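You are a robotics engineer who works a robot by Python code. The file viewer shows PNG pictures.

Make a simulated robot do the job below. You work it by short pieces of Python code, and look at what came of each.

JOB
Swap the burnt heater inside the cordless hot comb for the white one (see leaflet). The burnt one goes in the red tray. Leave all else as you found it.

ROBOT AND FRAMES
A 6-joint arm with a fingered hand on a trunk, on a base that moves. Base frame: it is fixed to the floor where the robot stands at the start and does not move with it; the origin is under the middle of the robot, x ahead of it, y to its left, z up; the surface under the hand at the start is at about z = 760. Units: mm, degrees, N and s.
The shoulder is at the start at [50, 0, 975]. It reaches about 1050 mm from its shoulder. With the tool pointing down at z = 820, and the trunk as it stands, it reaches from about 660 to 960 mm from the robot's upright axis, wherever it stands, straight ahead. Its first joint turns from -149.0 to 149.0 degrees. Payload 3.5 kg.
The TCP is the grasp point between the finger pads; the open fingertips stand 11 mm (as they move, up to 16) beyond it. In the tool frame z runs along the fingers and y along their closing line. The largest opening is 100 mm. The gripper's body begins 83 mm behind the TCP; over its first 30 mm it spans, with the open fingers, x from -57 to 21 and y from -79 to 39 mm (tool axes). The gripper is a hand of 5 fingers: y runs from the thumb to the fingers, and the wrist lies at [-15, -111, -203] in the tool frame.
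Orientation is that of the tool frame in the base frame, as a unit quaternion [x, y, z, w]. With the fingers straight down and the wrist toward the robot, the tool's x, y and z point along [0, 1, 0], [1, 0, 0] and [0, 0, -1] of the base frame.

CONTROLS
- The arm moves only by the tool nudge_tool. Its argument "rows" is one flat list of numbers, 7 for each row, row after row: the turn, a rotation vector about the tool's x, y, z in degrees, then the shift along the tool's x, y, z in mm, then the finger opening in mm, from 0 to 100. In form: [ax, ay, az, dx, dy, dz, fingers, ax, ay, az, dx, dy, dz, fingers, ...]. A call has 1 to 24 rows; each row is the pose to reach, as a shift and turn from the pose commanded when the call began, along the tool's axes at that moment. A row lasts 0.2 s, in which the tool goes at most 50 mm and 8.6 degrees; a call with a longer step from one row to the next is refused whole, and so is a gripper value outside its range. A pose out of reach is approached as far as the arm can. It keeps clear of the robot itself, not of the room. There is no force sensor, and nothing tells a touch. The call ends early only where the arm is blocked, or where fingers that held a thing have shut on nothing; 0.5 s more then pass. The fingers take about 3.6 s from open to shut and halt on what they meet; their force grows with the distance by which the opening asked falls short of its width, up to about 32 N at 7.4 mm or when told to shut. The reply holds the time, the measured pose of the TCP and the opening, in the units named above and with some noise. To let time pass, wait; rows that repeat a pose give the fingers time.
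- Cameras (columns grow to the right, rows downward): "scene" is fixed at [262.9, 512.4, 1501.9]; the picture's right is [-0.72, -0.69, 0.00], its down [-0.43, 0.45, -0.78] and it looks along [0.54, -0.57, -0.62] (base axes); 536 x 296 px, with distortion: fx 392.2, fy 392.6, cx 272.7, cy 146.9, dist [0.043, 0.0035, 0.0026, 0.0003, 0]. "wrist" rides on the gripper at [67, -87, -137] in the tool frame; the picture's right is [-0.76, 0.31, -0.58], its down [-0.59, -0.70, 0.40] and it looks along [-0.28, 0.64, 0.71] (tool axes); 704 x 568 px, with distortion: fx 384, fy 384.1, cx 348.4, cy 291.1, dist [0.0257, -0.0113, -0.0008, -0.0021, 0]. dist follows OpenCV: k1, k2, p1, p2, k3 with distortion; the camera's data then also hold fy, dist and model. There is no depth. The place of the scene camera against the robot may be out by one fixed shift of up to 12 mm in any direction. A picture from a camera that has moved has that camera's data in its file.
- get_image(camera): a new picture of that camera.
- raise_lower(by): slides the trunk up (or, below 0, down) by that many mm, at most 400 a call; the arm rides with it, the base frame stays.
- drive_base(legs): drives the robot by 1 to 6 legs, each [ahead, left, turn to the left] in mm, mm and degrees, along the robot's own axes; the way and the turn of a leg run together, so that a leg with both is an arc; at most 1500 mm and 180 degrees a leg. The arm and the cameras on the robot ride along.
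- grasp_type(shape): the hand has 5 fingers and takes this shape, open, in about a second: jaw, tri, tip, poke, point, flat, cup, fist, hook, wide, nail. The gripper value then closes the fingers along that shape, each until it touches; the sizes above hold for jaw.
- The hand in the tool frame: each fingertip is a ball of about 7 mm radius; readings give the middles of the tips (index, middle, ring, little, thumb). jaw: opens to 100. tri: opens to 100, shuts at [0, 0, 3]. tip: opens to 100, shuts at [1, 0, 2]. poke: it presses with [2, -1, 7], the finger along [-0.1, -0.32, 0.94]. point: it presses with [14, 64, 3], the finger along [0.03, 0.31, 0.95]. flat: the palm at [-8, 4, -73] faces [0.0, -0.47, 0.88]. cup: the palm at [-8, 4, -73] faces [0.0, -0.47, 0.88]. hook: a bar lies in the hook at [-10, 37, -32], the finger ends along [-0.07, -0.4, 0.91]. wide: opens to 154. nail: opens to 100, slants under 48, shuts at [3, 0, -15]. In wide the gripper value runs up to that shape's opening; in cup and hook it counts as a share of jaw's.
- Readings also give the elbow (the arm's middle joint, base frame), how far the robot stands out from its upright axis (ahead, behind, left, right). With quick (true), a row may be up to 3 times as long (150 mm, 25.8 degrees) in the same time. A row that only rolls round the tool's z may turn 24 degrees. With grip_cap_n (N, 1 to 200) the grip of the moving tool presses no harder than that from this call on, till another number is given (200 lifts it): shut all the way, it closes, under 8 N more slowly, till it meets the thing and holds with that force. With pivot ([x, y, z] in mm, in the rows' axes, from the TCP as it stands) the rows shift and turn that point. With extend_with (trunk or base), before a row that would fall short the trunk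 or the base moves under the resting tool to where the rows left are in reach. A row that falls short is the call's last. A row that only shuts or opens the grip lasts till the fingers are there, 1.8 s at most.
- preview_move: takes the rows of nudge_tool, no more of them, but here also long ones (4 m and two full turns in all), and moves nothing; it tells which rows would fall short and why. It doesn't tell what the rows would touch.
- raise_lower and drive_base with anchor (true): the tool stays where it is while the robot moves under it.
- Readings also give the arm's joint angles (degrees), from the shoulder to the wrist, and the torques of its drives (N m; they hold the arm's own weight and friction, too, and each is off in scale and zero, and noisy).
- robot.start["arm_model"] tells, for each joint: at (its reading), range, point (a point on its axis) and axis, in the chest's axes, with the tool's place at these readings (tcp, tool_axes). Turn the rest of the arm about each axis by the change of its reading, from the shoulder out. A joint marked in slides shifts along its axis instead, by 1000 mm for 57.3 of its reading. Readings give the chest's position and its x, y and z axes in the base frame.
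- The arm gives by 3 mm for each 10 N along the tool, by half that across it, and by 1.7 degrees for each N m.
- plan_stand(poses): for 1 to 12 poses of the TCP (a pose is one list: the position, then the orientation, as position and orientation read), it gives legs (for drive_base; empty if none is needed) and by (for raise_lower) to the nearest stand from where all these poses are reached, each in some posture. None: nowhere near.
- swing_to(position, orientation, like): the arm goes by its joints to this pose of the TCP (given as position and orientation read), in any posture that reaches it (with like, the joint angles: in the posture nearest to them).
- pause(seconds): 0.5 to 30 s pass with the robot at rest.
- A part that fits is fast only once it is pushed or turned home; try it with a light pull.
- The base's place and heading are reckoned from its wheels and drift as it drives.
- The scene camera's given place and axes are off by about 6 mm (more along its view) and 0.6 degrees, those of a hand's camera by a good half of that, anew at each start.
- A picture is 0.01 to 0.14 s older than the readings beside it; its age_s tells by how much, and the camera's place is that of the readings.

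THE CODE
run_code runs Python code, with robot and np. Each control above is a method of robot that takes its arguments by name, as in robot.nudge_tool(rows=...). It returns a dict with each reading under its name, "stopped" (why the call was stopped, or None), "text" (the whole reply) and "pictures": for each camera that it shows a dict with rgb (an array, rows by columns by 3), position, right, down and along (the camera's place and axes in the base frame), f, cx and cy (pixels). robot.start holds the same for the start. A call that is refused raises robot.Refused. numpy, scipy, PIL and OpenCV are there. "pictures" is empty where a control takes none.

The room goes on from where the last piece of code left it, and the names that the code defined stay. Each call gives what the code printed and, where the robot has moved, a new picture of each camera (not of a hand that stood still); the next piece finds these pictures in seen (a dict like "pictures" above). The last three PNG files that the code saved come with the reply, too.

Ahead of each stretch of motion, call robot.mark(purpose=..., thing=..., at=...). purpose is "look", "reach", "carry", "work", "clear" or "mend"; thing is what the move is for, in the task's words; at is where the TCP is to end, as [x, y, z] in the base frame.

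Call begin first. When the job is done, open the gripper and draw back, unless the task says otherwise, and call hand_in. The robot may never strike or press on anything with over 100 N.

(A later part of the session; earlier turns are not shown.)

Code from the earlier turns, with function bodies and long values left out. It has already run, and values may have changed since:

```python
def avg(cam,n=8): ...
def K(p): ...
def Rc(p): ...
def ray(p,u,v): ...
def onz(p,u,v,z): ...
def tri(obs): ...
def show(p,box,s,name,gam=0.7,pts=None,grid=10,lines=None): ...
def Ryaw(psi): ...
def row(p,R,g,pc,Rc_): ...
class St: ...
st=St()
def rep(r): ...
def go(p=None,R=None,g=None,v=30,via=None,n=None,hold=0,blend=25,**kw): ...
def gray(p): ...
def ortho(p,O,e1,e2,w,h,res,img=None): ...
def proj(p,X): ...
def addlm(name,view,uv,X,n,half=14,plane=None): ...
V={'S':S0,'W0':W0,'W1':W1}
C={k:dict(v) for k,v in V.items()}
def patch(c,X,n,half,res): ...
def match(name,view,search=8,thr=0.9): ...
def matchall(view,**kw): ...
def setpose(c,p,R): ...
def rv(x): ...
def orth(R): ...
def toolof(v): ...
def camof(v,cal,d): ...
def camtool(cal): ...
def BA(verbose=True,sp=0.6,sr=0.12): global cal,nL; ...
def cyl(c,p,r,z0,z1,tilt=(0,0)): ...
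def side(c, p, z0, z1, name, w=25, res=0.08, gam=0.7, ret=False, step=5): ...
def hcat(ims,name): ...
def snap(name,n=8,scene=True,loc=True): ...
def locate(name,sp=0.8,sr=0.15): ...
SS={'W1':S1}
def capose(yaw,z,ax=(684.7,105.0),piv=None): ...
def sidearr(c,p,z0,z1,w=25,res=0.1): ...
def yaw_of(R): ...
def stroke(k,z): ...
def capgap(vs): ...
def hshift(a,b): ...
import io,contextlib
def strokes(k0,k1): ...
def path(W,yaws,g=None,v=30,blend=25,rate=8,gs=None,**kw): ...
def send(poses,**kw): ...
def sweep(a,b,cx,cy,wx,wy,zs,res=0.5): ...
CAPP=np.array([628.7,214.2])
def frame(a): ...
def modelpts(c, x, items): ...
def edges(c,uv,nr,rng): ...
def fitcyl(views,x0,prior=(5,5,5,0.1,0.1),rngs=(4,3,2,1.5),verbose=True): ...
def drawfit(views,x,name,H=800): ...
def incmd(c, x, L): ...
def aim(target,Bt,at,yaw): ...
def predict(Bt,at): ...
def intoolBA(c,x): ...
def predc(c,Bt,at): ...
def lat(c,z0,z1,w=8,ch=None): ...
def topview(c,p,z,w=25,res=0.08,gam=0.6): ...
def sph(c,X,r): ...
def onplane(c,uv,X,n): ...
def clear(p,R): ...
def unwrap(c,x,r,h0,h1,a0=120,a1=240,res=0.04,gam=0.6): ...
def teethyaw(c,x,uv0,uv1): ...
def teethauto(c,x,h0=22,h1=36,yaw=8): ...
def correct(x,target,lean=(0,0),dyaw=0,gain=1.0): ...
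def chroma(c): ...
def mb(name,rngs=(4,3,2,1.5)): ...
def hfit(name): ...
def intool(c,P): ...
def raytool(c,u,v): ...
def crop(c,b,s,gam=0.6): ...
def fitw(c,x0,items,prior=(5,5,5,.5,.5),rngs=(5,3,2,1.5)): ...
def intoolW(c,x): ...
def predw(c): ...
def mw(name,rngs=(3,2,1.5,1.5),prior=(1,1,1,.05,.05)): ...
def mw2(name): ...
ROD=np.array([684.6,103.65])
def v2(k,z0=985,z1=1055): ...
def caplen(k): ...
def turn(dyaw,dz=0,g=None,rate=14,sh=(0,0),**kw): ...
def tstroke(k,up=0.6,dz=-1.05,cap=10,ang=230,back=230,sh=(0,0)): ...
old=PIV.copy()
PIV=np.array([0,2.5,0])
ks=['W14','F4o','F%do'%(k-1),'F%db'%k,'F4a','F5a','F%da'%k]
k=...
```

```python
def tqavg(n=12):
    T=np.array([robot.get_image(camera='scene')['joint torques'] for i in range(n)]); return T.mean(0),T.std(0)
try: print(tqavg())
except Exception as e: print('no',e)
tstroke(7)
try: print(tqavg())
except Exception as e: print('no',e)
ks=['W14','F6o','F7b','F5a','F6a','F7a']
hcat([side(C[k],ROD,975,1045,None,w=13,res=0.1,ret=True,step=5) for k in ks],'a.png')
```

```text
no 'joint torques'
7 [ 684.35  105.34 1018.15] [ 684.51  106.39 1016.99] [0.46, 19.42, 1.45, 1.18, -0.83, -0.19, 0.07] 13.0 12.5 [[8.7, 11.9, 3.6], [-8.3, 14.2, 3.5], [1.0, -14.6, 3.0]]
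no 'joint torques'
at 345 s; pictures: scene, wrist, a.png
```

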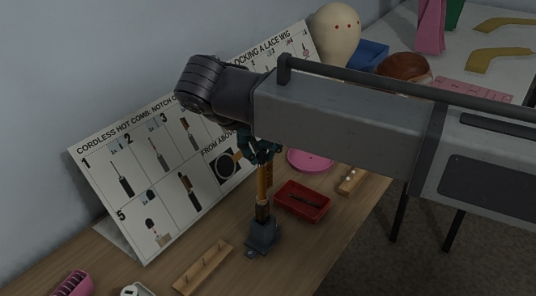

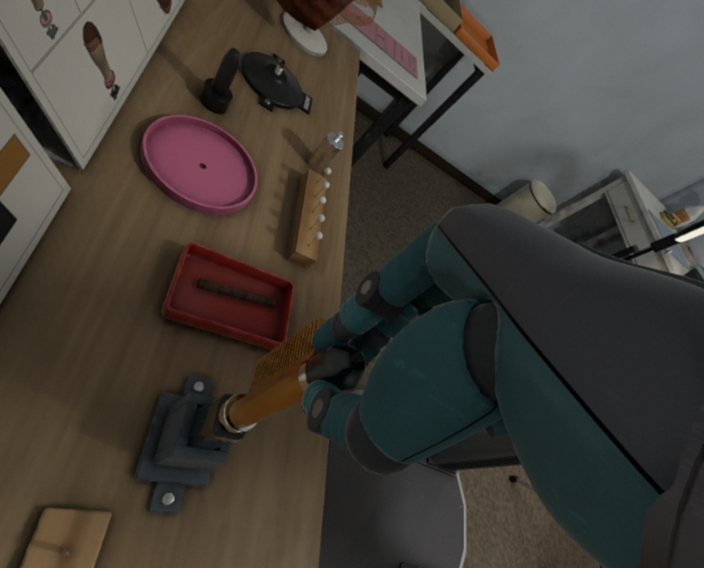

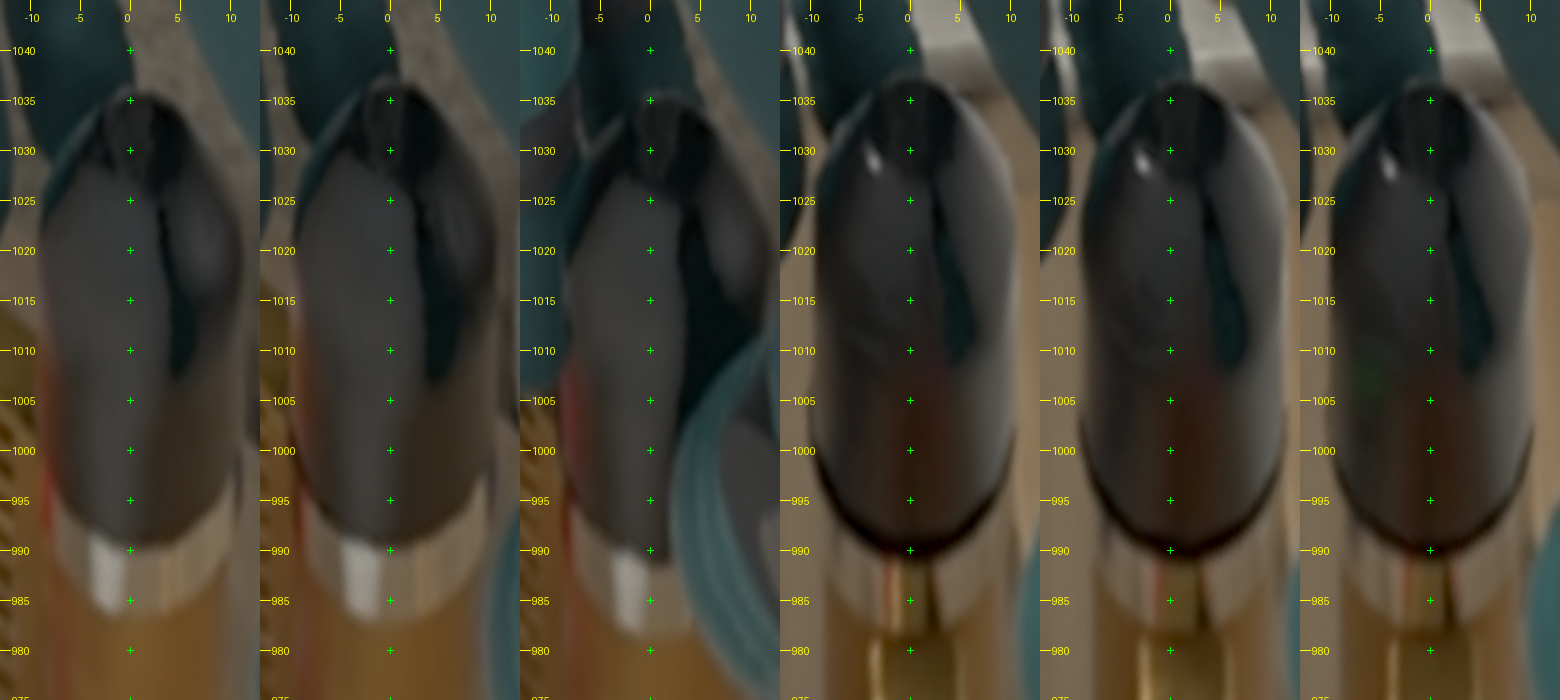

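```python
tstroke(8,up=0.8)
ks=['W14','F7o','F8b','F6a','F7a','F8a']
hcat([side(C[k],ROD,975,1045,None,w=13,res=0.1,ret=True,step=5) for k in ks],'a.png')
hcat([crop(C[k],(180,300,380,460),4,gam=0.55) for k in ['F7b','F8b']],'b.png')
```

```text
8 [ 684.35  105.34 1017.9 ] [ 685.95  106.59 1017.06] [0.82, 19.37, 1.1, 0.7, -0.89, -0.17, 0.1] 13.6 12.7 [[8.7, 12.2, 2.8], [-8.5, 14.2, 2.9], [-0.4, -15.6, 1.7]]
at 357 s; pictures: scene, wrist, a.png, b.png
```

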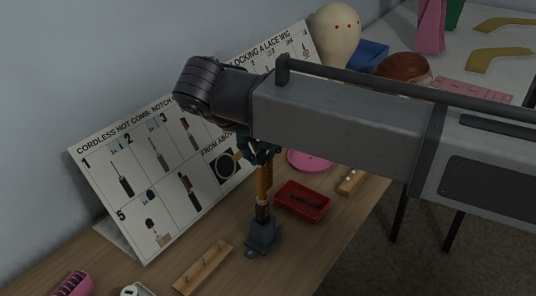

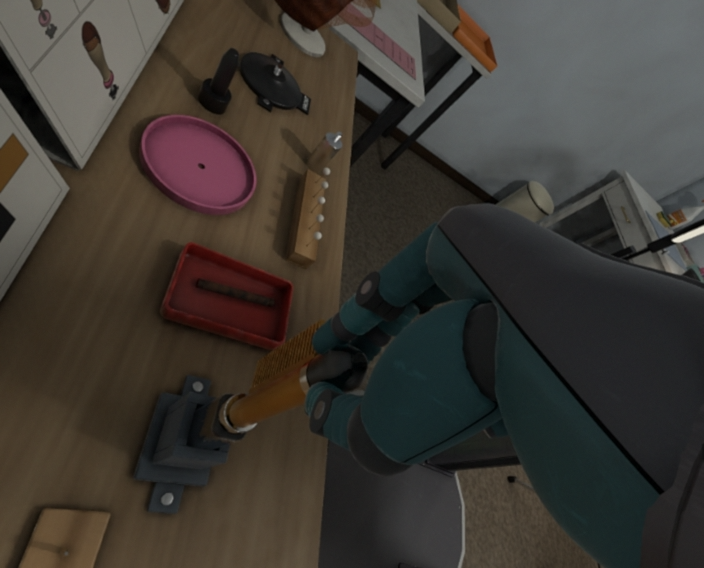

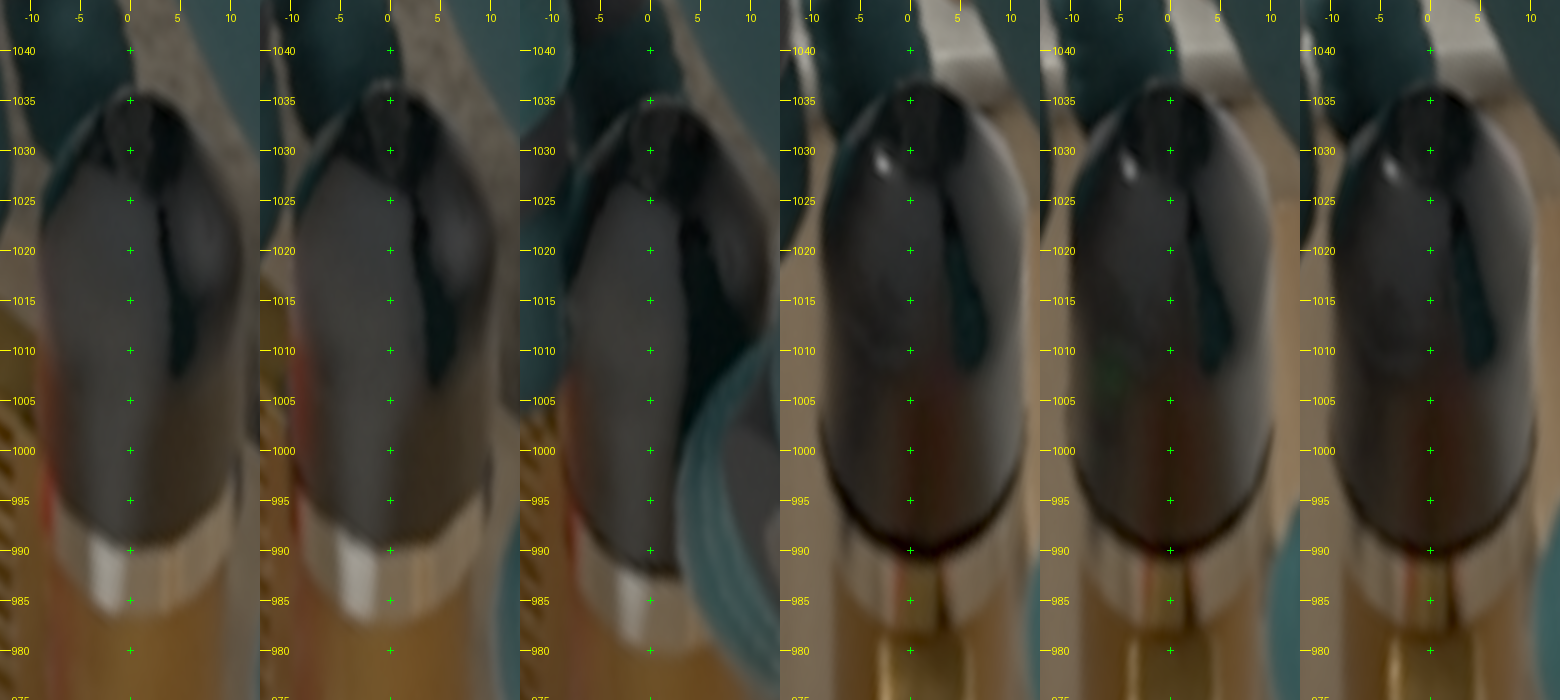

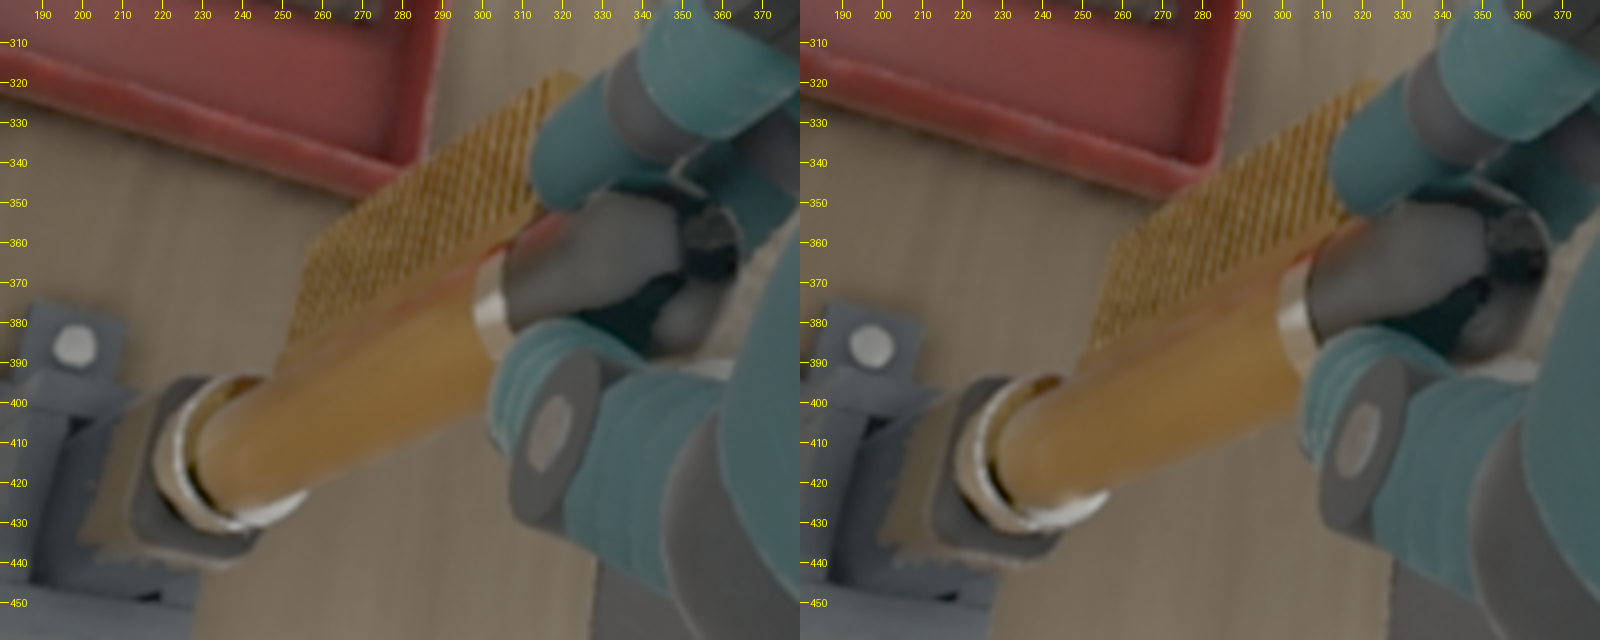

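```python
tstroke(9,up=0.6,dz=-0.5,cap=15,ang=115)
print(st.r['text'])
ks=['W14','F8o','F9b','W2','F8a','F9a']
hcat([side(C[k],ROD,975,1045,None,w=13,res=0.1,ret=True,step=5) for k in ks],'a.png')
hcat([crop(C[k],(170,300,380,460),4,gam=0.55) for k in ['W2','F9b']],'b.png')
```

```text
9 [ 681.5   102.23 1018.  ] [ 681.45  102.5  1016.44] [1.44, 18.29, 1.59, 0.79, -0.12, 1.01, 0.22] 12.5 11.9 [[8.5, 12.5, 2.6], [-9.0, 15.1, 3.9], [-0.2, -13.7, 2.4]]
t: 366.2
position: [681.3, 103.9, 1015.3]
orientation: [0.608, 0.794, 0.0, -0.001]
gripper_width: 11.9
shape: tri
fingertips: [[8.5, 12.5, 2.6], [-9.0, 15.1, 3.9], [-21.7, -19.9, -54.8], [-31.9, -17.1, -62.7], [-0.2, -13.7, 2.4]]
joint angles: [-6.2, 91.2, 0.0, 3.0, 6.8, -54.8, -11.0]
joint torques: [1.44, 18.29, 1.59, 0.79, -0.12, 1.01, 0.22]
elbow: [480.8, 45.3, 1219.2]
joints allow a turn about the tool's z of: [130.0, -120.0]
trunk travel left (down, up): [-704.0, 6.0]
robot x, y, heading: [-1.4, -1.2, -0.2]
stands out: [735.0, 310.0, 310.0, 310.0]
chest position: [-0.3, 1.4, 1207.9]
chest axes: [[1.0, -0.0001, 0.0005], [0.0001, 1.0, -0.0009], [-0.0005, 0.0009, 1.0]]
at 366 s; pictures: scene, wrist, a.png, b.png
```

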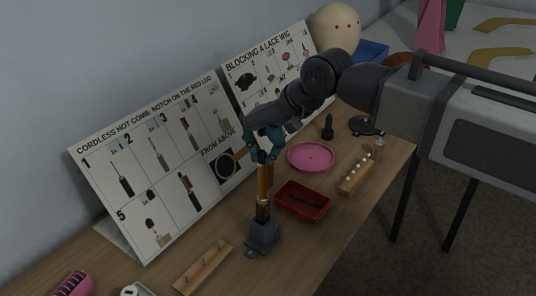

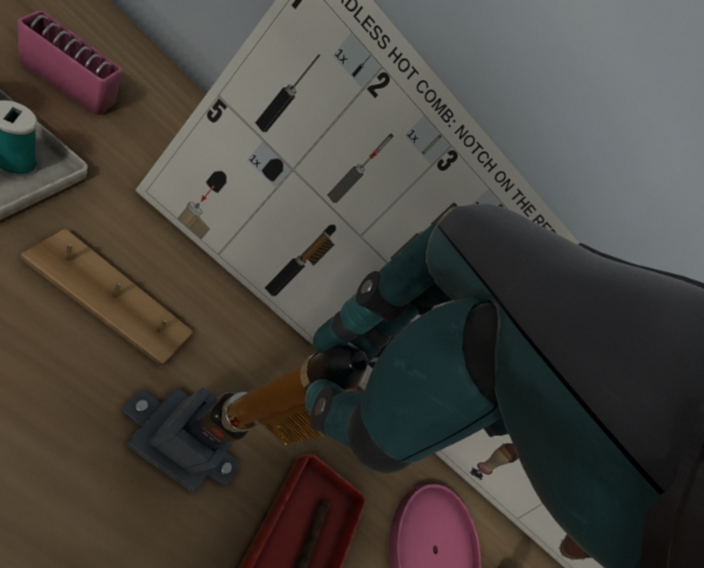

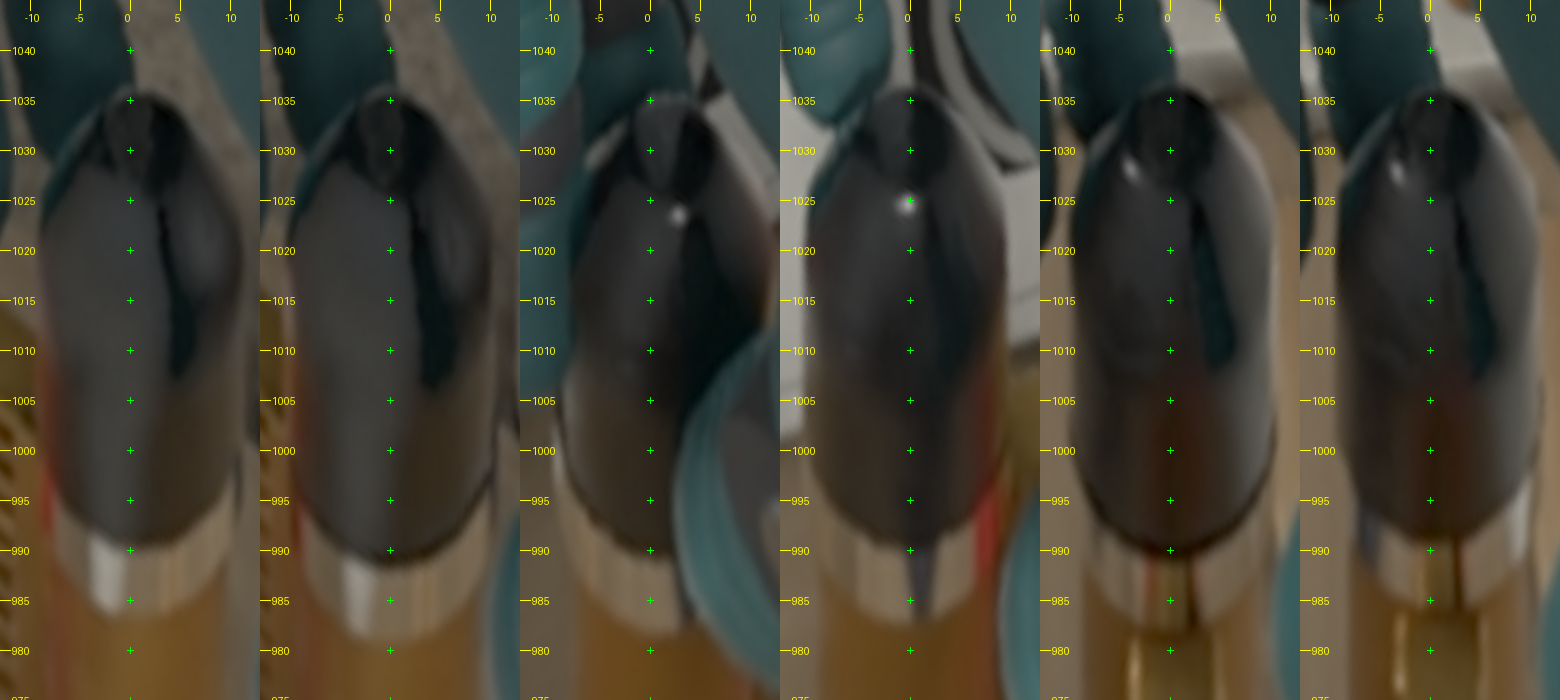

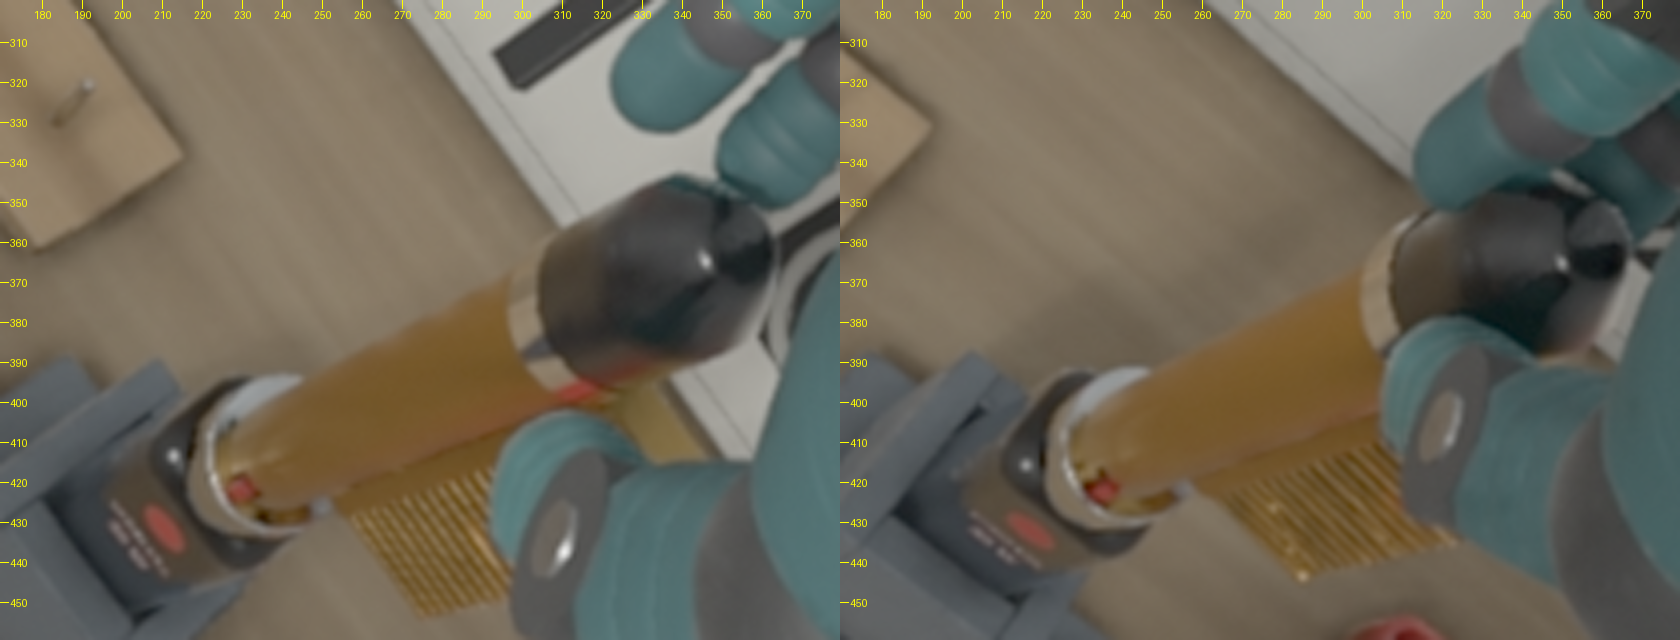

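```python
turn(-60,dz=-0.1,rate=10)
c=snap('F9c')
hcat([crop(C[k],(170,300,380,460),4,gam=0.55) for k in ['F9b','F9c']],'b.png')
hcat([side(SS[k],ROD,850,1045,None,w=35,res=0.2,ret=True,step=10) for k in ['W2','E6','F9b','F9c']],'a.png')
```

```text
t 368.8 stopped None cmd [ 682.15  104.65 1017.9 ] meas [ 682.1  103.6 1015.5] d [-0.05 -1.05 -2.4 ] drot [ 0.04 -0.11  0.18] w 14.1
  tips [[9.6, 12.5, 2.3], [-9.0, 14.1, 4.2], [-21.7, -19.9, -54.8], [-31.9, -17.1, -62.7], [-0.2, -13.4, 2.1]] 
  q [-17.4, 91.1, 0.0, 5.1, -33.4, -74.4, 66.6] tq [1.57, 20.84, 1.8, 0.58, -1.37, 0.68, 0.15] chest [-0.0, 1.6, 1207.9]
F9c 11 marks rms 0.07 dv [-0.29  3.04  0.97 -0.06  0.    0.03] tool [ 682.09  105.6  1016.66] tool-cmd [-0.06  0.95 -1.24] [ 0.07 -0.16  0.11]
at 369 s; pictures: scene, wrist, b.png, a.png
```

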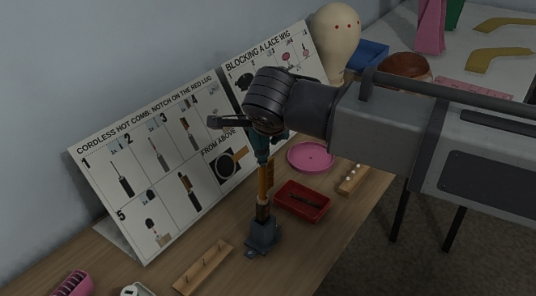

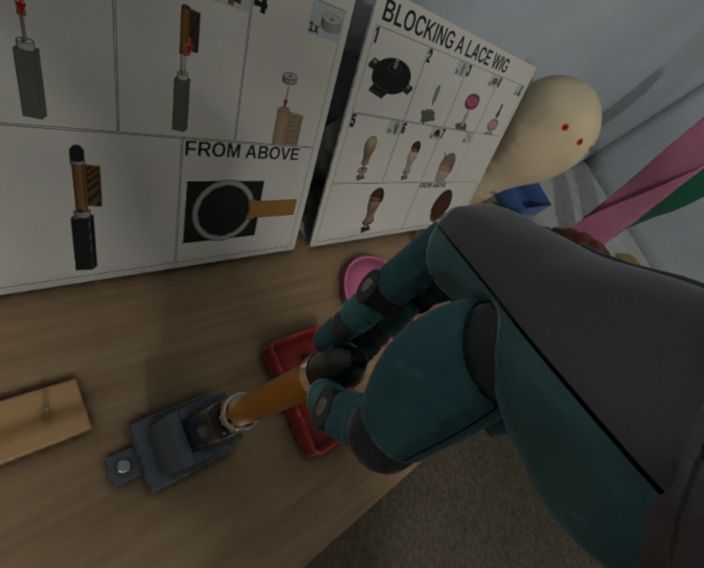

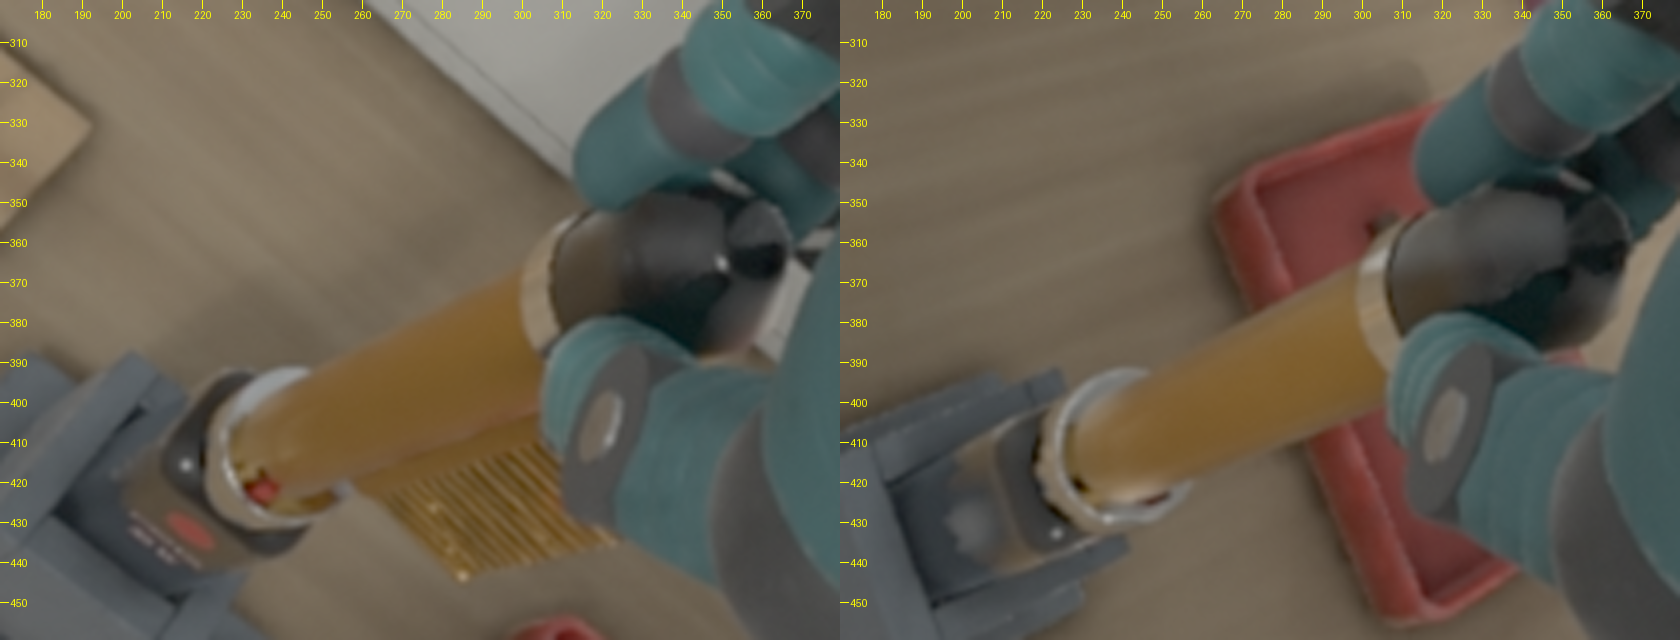

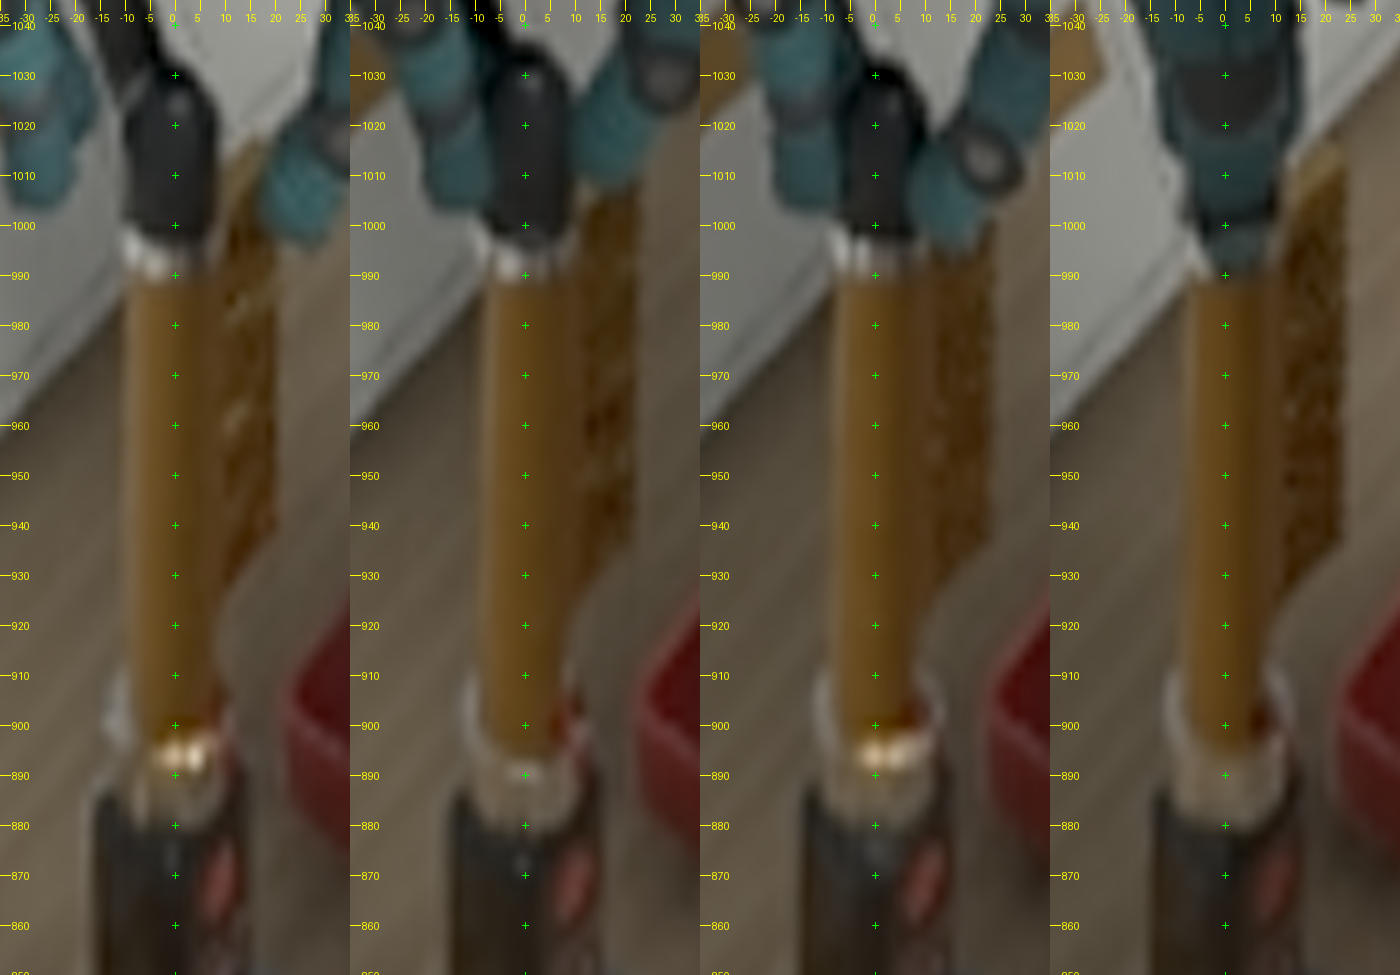

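```python
turn(-45,dz=-0.1,rate=10)
c=snap('F9d',n=16)
hcat([crop(C[k],(295,335,375,400),7,gam=0.5) for k in ['F9b','F9c','F9d']],'b.png')
hcat([topview(C[k],CAPP,758.7,w=14,res=0.05,gam=0.5) for k in ['E2','P4','D7']],'a.png')
```

```text
t 370.4 stopped None cmd [ 683.92  105.38 1017.8 ] meas [ 683.2  104.1 1015.7] d [-0.72 -1.28 -2.1 ] drot [-0.23  0.    0.34] w 13.5
  tips [[8.6, 12.7, 3.2], [-8.3, 14.5, 3.9], [-21.7, -19.9, -54.8], [-31.9, -17.1, -62.7], [-2.8, -12.5, 1.8]] 
  q [-19.2, 90.9, 0.0, 10.0, -35.8, -102.0, 104.8] tq [1.93, 20.26, 1.36, 0.12, -1.22, -0.49, 0.23] chest [0.1, 1.6, 1207.9]
F9d 4 marks rms 0.09 dv [ 0.21  1.48  0.69 -0.   -0.02  0.07] tool [ 683.62  106.24 1016.82] tool-cmd [-0.3   0.86 -0.98] [-0.17 -0.13  0.35]
at 370 s; pictures: scene, wrist, b.png, a.png
```

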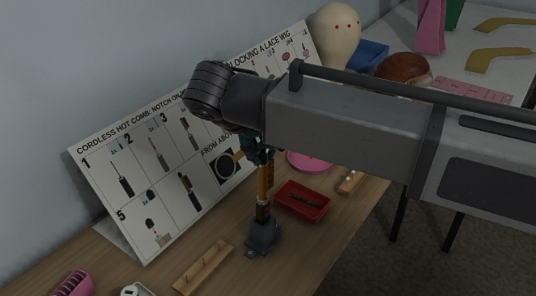

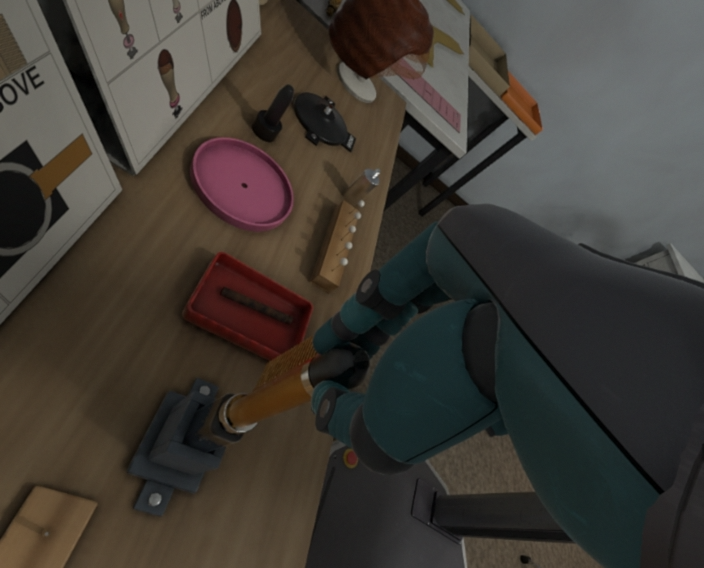

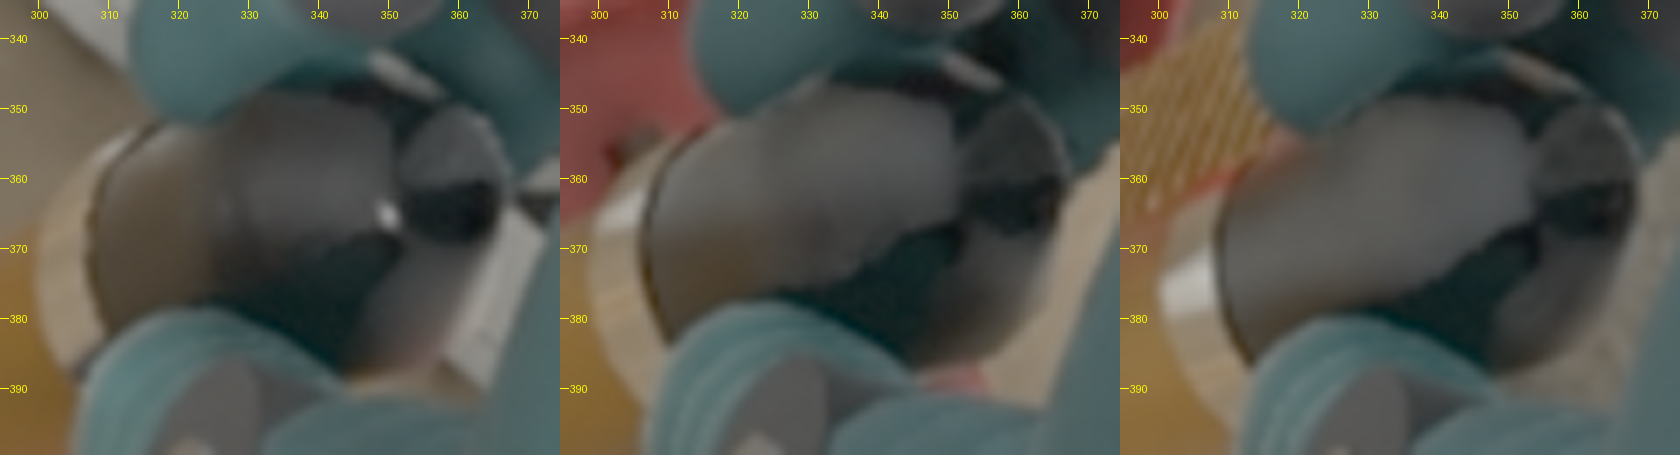

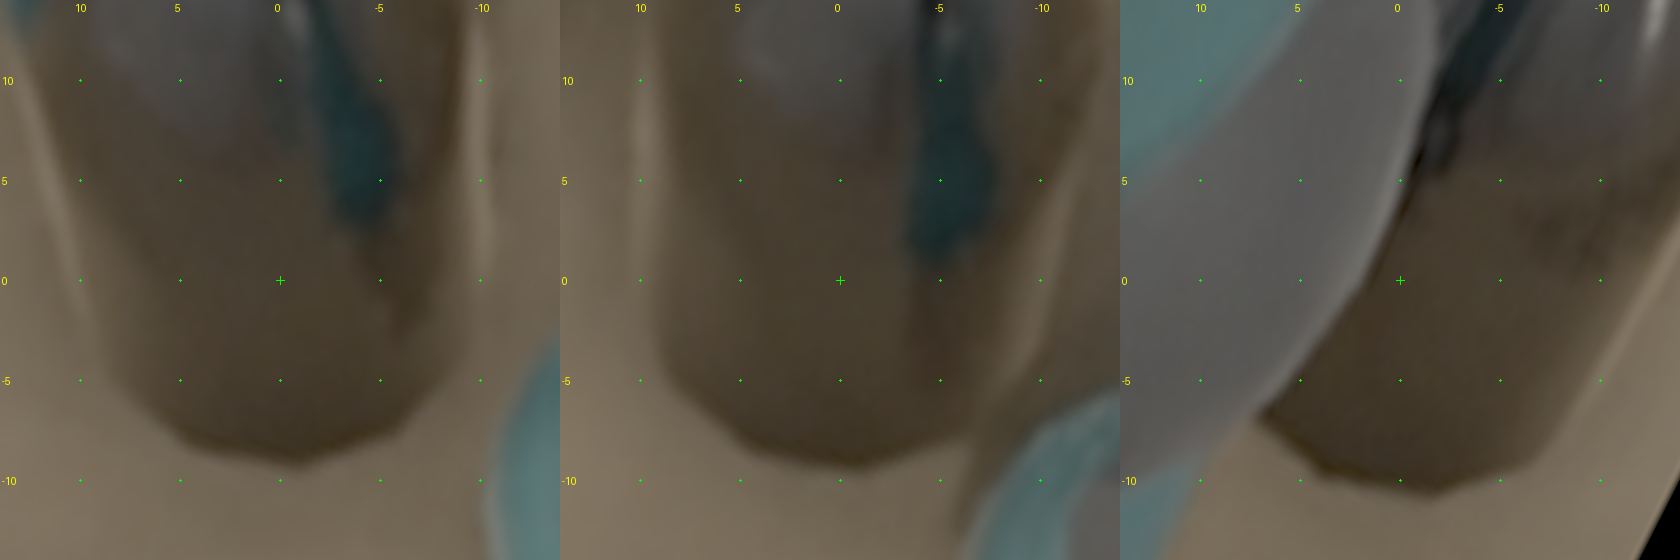

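```python
go(g=32,n=1); snap('F9o')
turn(150,dz=0.5,rate=20)
snap('F10a',n=16)
go(g=0,n=1,grip_cap_n=20)
snap('F10g',n=16)
turn(-30,dz=-0.2,rate=8)
snap('F10b',n=16)
hcat([crop(C[k],(285,320,385,420),5.5,gam=0.5) for k in ['F10a','F10g','F10b']],'b.png')
hcat([side(SS[k],ROD,850,1045,None,w=35,res=0.2,ret=True,step=10) for k in ['W2','F10a','F10g','F10b']],'a.png')
```

```text
t 372.5 stopped None cmd [ 683.92  105.38 1017.8 ] meas [ 683.1  104.4 1015.4] d [-0.82 -0.98 -2.4 ] drot [-0.23 -0.11  0.11] w 32.6
  tips [[8.6, 22.8, 3.6], [-8.0, 24.0, 4.0], [-23.3, -16.4, -41.6], [-32.9, -14.9, -48.5], [-0.7, -23.9, 2.7]] 
  q [-19.2, 90.8, 0.0, 10.1, -35.7, -102.1, 104.9] tq [1.73, 19.16, 1.01, 1.42, -1.1, 0.08, 0.06] chest [-0.3, 1.6, 1207.9]
F9o 5 marks rms 0.29 dv [ 1.24  1.13 -0.91 -0.04  0.06 -0.01] tool [ 684.65  106.79 1015.83] tool-cmd [ 0.73  1.41 -1.97] [-0.21  0.04  0.1 ]
t 375.0 stopped None cmd [ 682.67  100.71 1018.3 ] meas [ 683.1  100.  1015.6] d [ 0.43 -0.71 -2.7 ] drot [ 0.02 -0.36  0.2 ] w 32.6
  tips [[8.6, 22.8, 3.6], [-8.0, 24.0, 4.0], [-23.3, -16.4, -41.6], [-32.9, -14.9, -48.5], [-0.7, -23.9, 2.7]] 
  q [0.5, 91.0, 0.0, 6.3, 33.3, -73.4, -65.4] tq [2.02, 17.84, 1.41, 1.33, 0.51, 0.41, 0.13] chest [-0.3, 1.2, 1207.9]
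F10a 11 marks rms 0.04 dv [ 0.9   1.41 -0.63  0.09 -0.16 -0.12] tool [ 684.03   99.91 1016.11] tool-cmd [ 1.36 -0.81 -2.19] [-0.07 -0.36  0.11]
t 376.7 stopped None cmd [ 682.67  100.71 1018.3 ] meas [ 683.4  100.9 1016.3] d [ 0.73  0.19 -2.  ] drot [ 0.19 -0.17 -0.13] w 11.5
  tips [[9.9, 11.5, 2.5], [-9.3, 12.0, 2.9], [-21.9, -18.7, -48.5], [-32.8, -18.3, -56.6], [0.4, -12.8, 1.9]] 
  q [0.5, 90.9, 0.0, 6.4, 33.3, -73.4, -65.3] tq [1.69, 19.75, 1.33, 1.0, 0.5, 0.46, 0.14] chest [-0.2, 1.2, 1207.9]
F10g 11 marks rms 0.03 dv [ 0.68  1.26 -0.48  0.14 -0.13 -0.09] tool [ 683.93  100.   1015.63] tool-cmd [ 1.26 -0.71 -2.67] [ 0.08 -0.17 -0.01]
t 378.2 stopped None cmd [ 681.75  101.63 1018.1 ] meas [ 683.1  101.7 1015.1] d [ 1.35  0.07 -3.  ] drot [ 0.35 -0.07  0.41] w 9.3
  tips [[8.8, 10.0, 2.3], [-9.9, 12.5, 3.4], [-23.0, -20.0, -55.0], [-32.1, -16.8, -61.6], [-4.1, -12.9, 1.4]] 
  q [-3.1, 91.0, 0.0, 3.7, 19.3, -58.6, -32.5] tq [3.68, 19.26, 1.74, 1.49, -0.54, 1.41, 0.11] chest [-0.4, 0.3, 1208.6]
F10b 26 marks rms 0.04 dv [-0.07  1.87  0.57 -0.    0.02  0.04] tool [ 682.12  101.46 1015.88] tool-cmd [ 0.37 -0.17 -2.22] [0.36 0.07 0.32]
at 378 s; pictures: scene, wrist, b.png, a.png
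```

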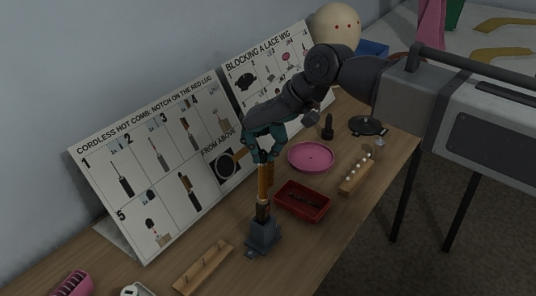

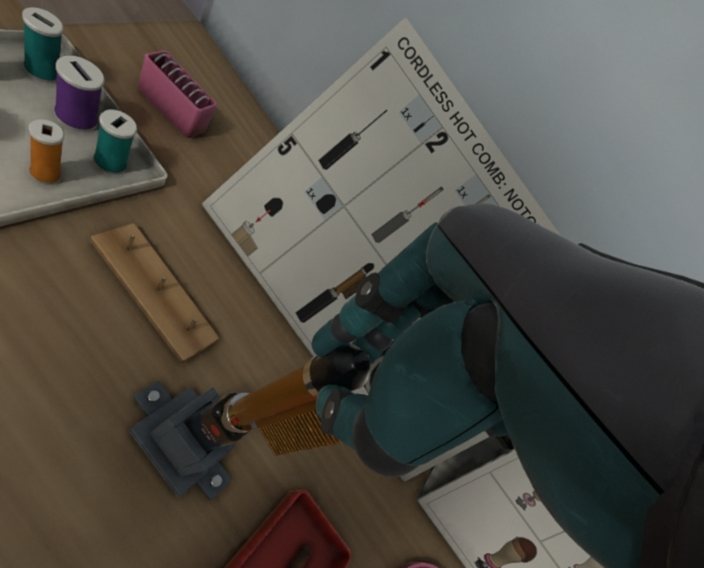

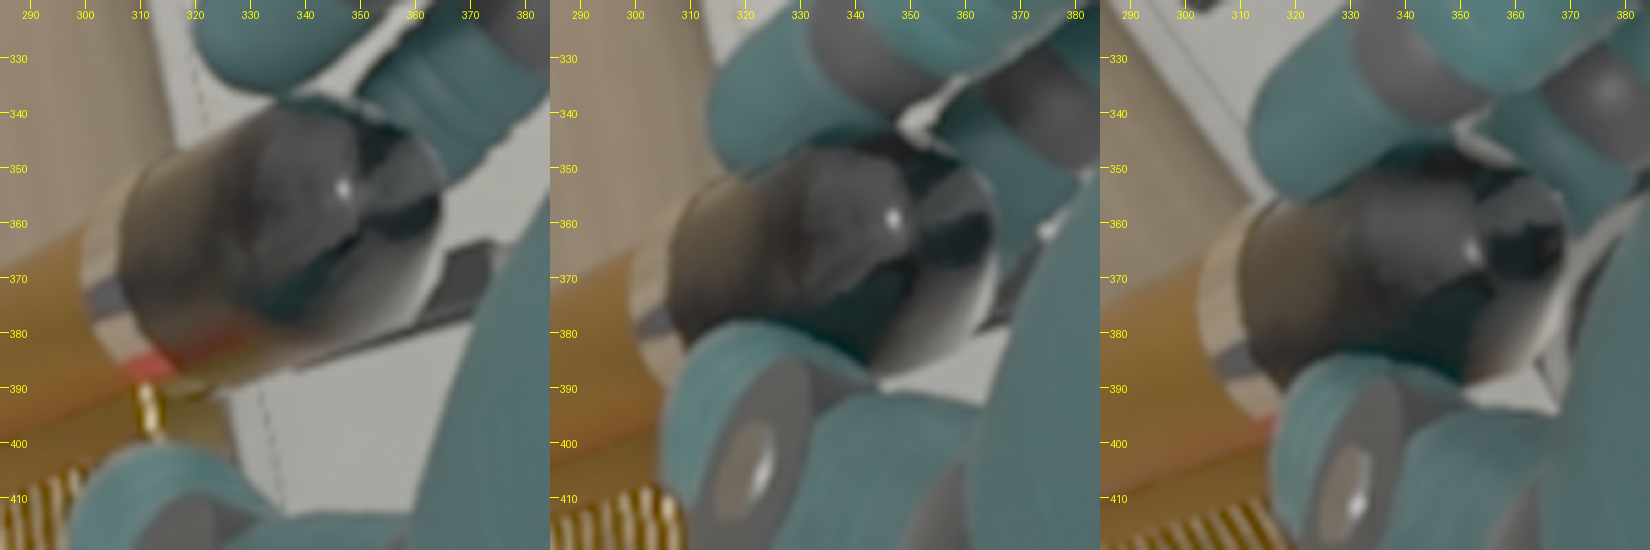

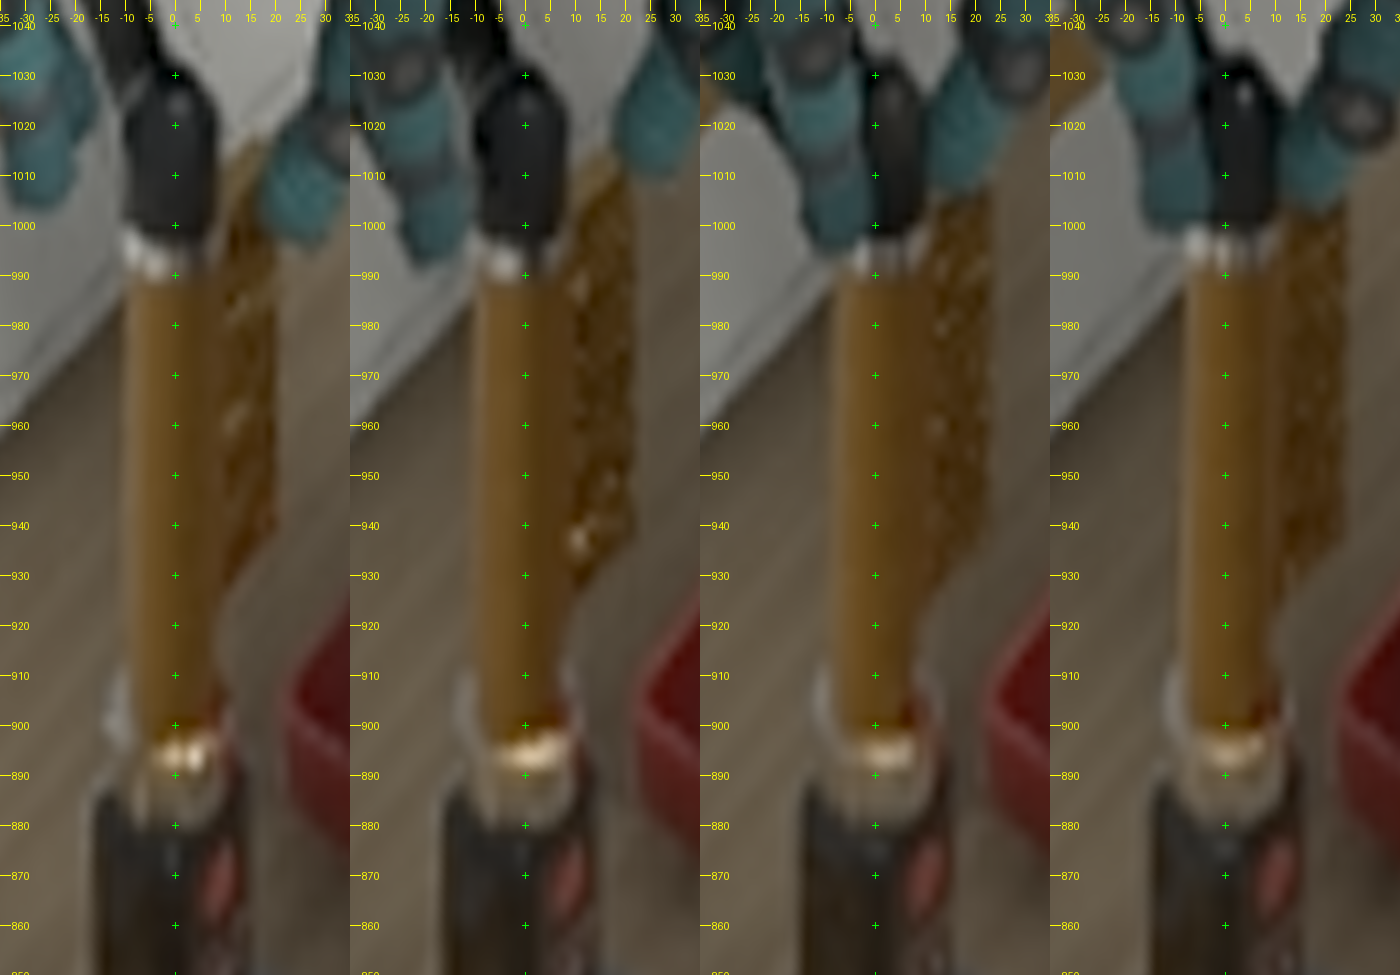

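```python
print(hshift('F10a','F10g'),hshift('F10a','F10b'))
go(st.p+[0,0,3],n=2); snap('F10p'); print(hshift('F10a','F10p'))
p=st.p+[0,0,-4]
robot.mark(purpose='clear',thing='cap',at=[620,90,1100])
send([(st.p+[0,0,-2],st.R,0),(p,st.R,0),(p,st.R,40)])
c=snap('F10o',n=16); print(hshift('F10a','F10o'),hshift('W2','F10o'))
hcat([side(SS[k],ROD,800,1045,None,w=35,res=0.25,ret=True,step=10) for k in ['W2','F10p','F10o']]+[side(C[k],ROD,800,1045,None,w=35,res=0.25,ret=True,step=10) for k in ['W2','F10o']],'a.png')
hcat([side(C[k],ROD,975,1045,None,w=15,res=0.08,ret=True,step=5) for k in ['W2','F10o']]+[side(SS[k],ROD,975,1045,None,w=15,res=0.08,ret=True,step=5) for k in ['W2','F10o']],'b.png')
```

```text
(np.float64(0.25), np.float64(1.25), 0.96) (np.float64(0.75), np.float64(1.5), 0.93)
t 379.1 stopped None cmd [ 681.75  101.63 1021.1 ] meas [ 682.6  101.3 1016.4] d [ 0.85 -0.33 -4.7 ] drot [0.31 0.08 0.25] w 8.9
  tips [[9.2, 10.9, 3.5], [-9.9, 12.5, 3.4], [-23.0, -20.0, -55.0], [-32.1, -16.8, -61.6], [-3.1, -13.4, 1.9]] 
  q [-3.2, 91.2, 0.0, 3.8, 19.0, -58.8, -32.2] tq [3.76, 24.31, 1.33, 1.75, 0.33, 1.97, 0.24] chest [0.5, 1.5, 1209.3]
F10p 26 marks rms 0.05 dv [-0.27  0.37  0.29 -0.03  0.01 -0.03] tool [ 683.37  101.64 1017.04] tool-cmd [ 1.62  0.01 -4.06] [0.23 0.16 0.27]
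(np.float64(0.0), np.float64(1.0), 0.87)
t 381.2 stopped None cmd [ 681.75  101.63 1017.1 ] meas [ 683.5  100.3 1015.5] d [ 1.75 -1.33 -1.6 ] drot [ 0.16  0.04 -0.  ] w 40.7
  tips [[9.2, 27.3, 3.5], [-9.0, 28.4, 5.0], [-23.9, -16.7, -41.9], [-34.1, -15.7, -48.8], [0.4, -27.8, 2.9]] 
  q [-3.2, 91.1, 0.0, 3.8, 18.9, -58.5, -31.9] tq [1.37, 17.23, 1.4, 0.96, 0.09, 0.83, 0.12] chest [-1.4, -0.4, 1208.9]
F10o 25 marks rms 0.05 dv [ 0.18  0.47 -0.52 -0.04  0.11  0.06] tool [ 682.94  100.73 1016.44] tool-cmd [ 1.19 -0.9  -0.66] [0.21 0.1  0.  ]
(np.float64(-0.5), np.float64(0.0), 0.98) (np.float64(-0.5), np.float64(-0.5), 0.97)
at 381 s; pictures: scene, wrist, a.png, b.png
```

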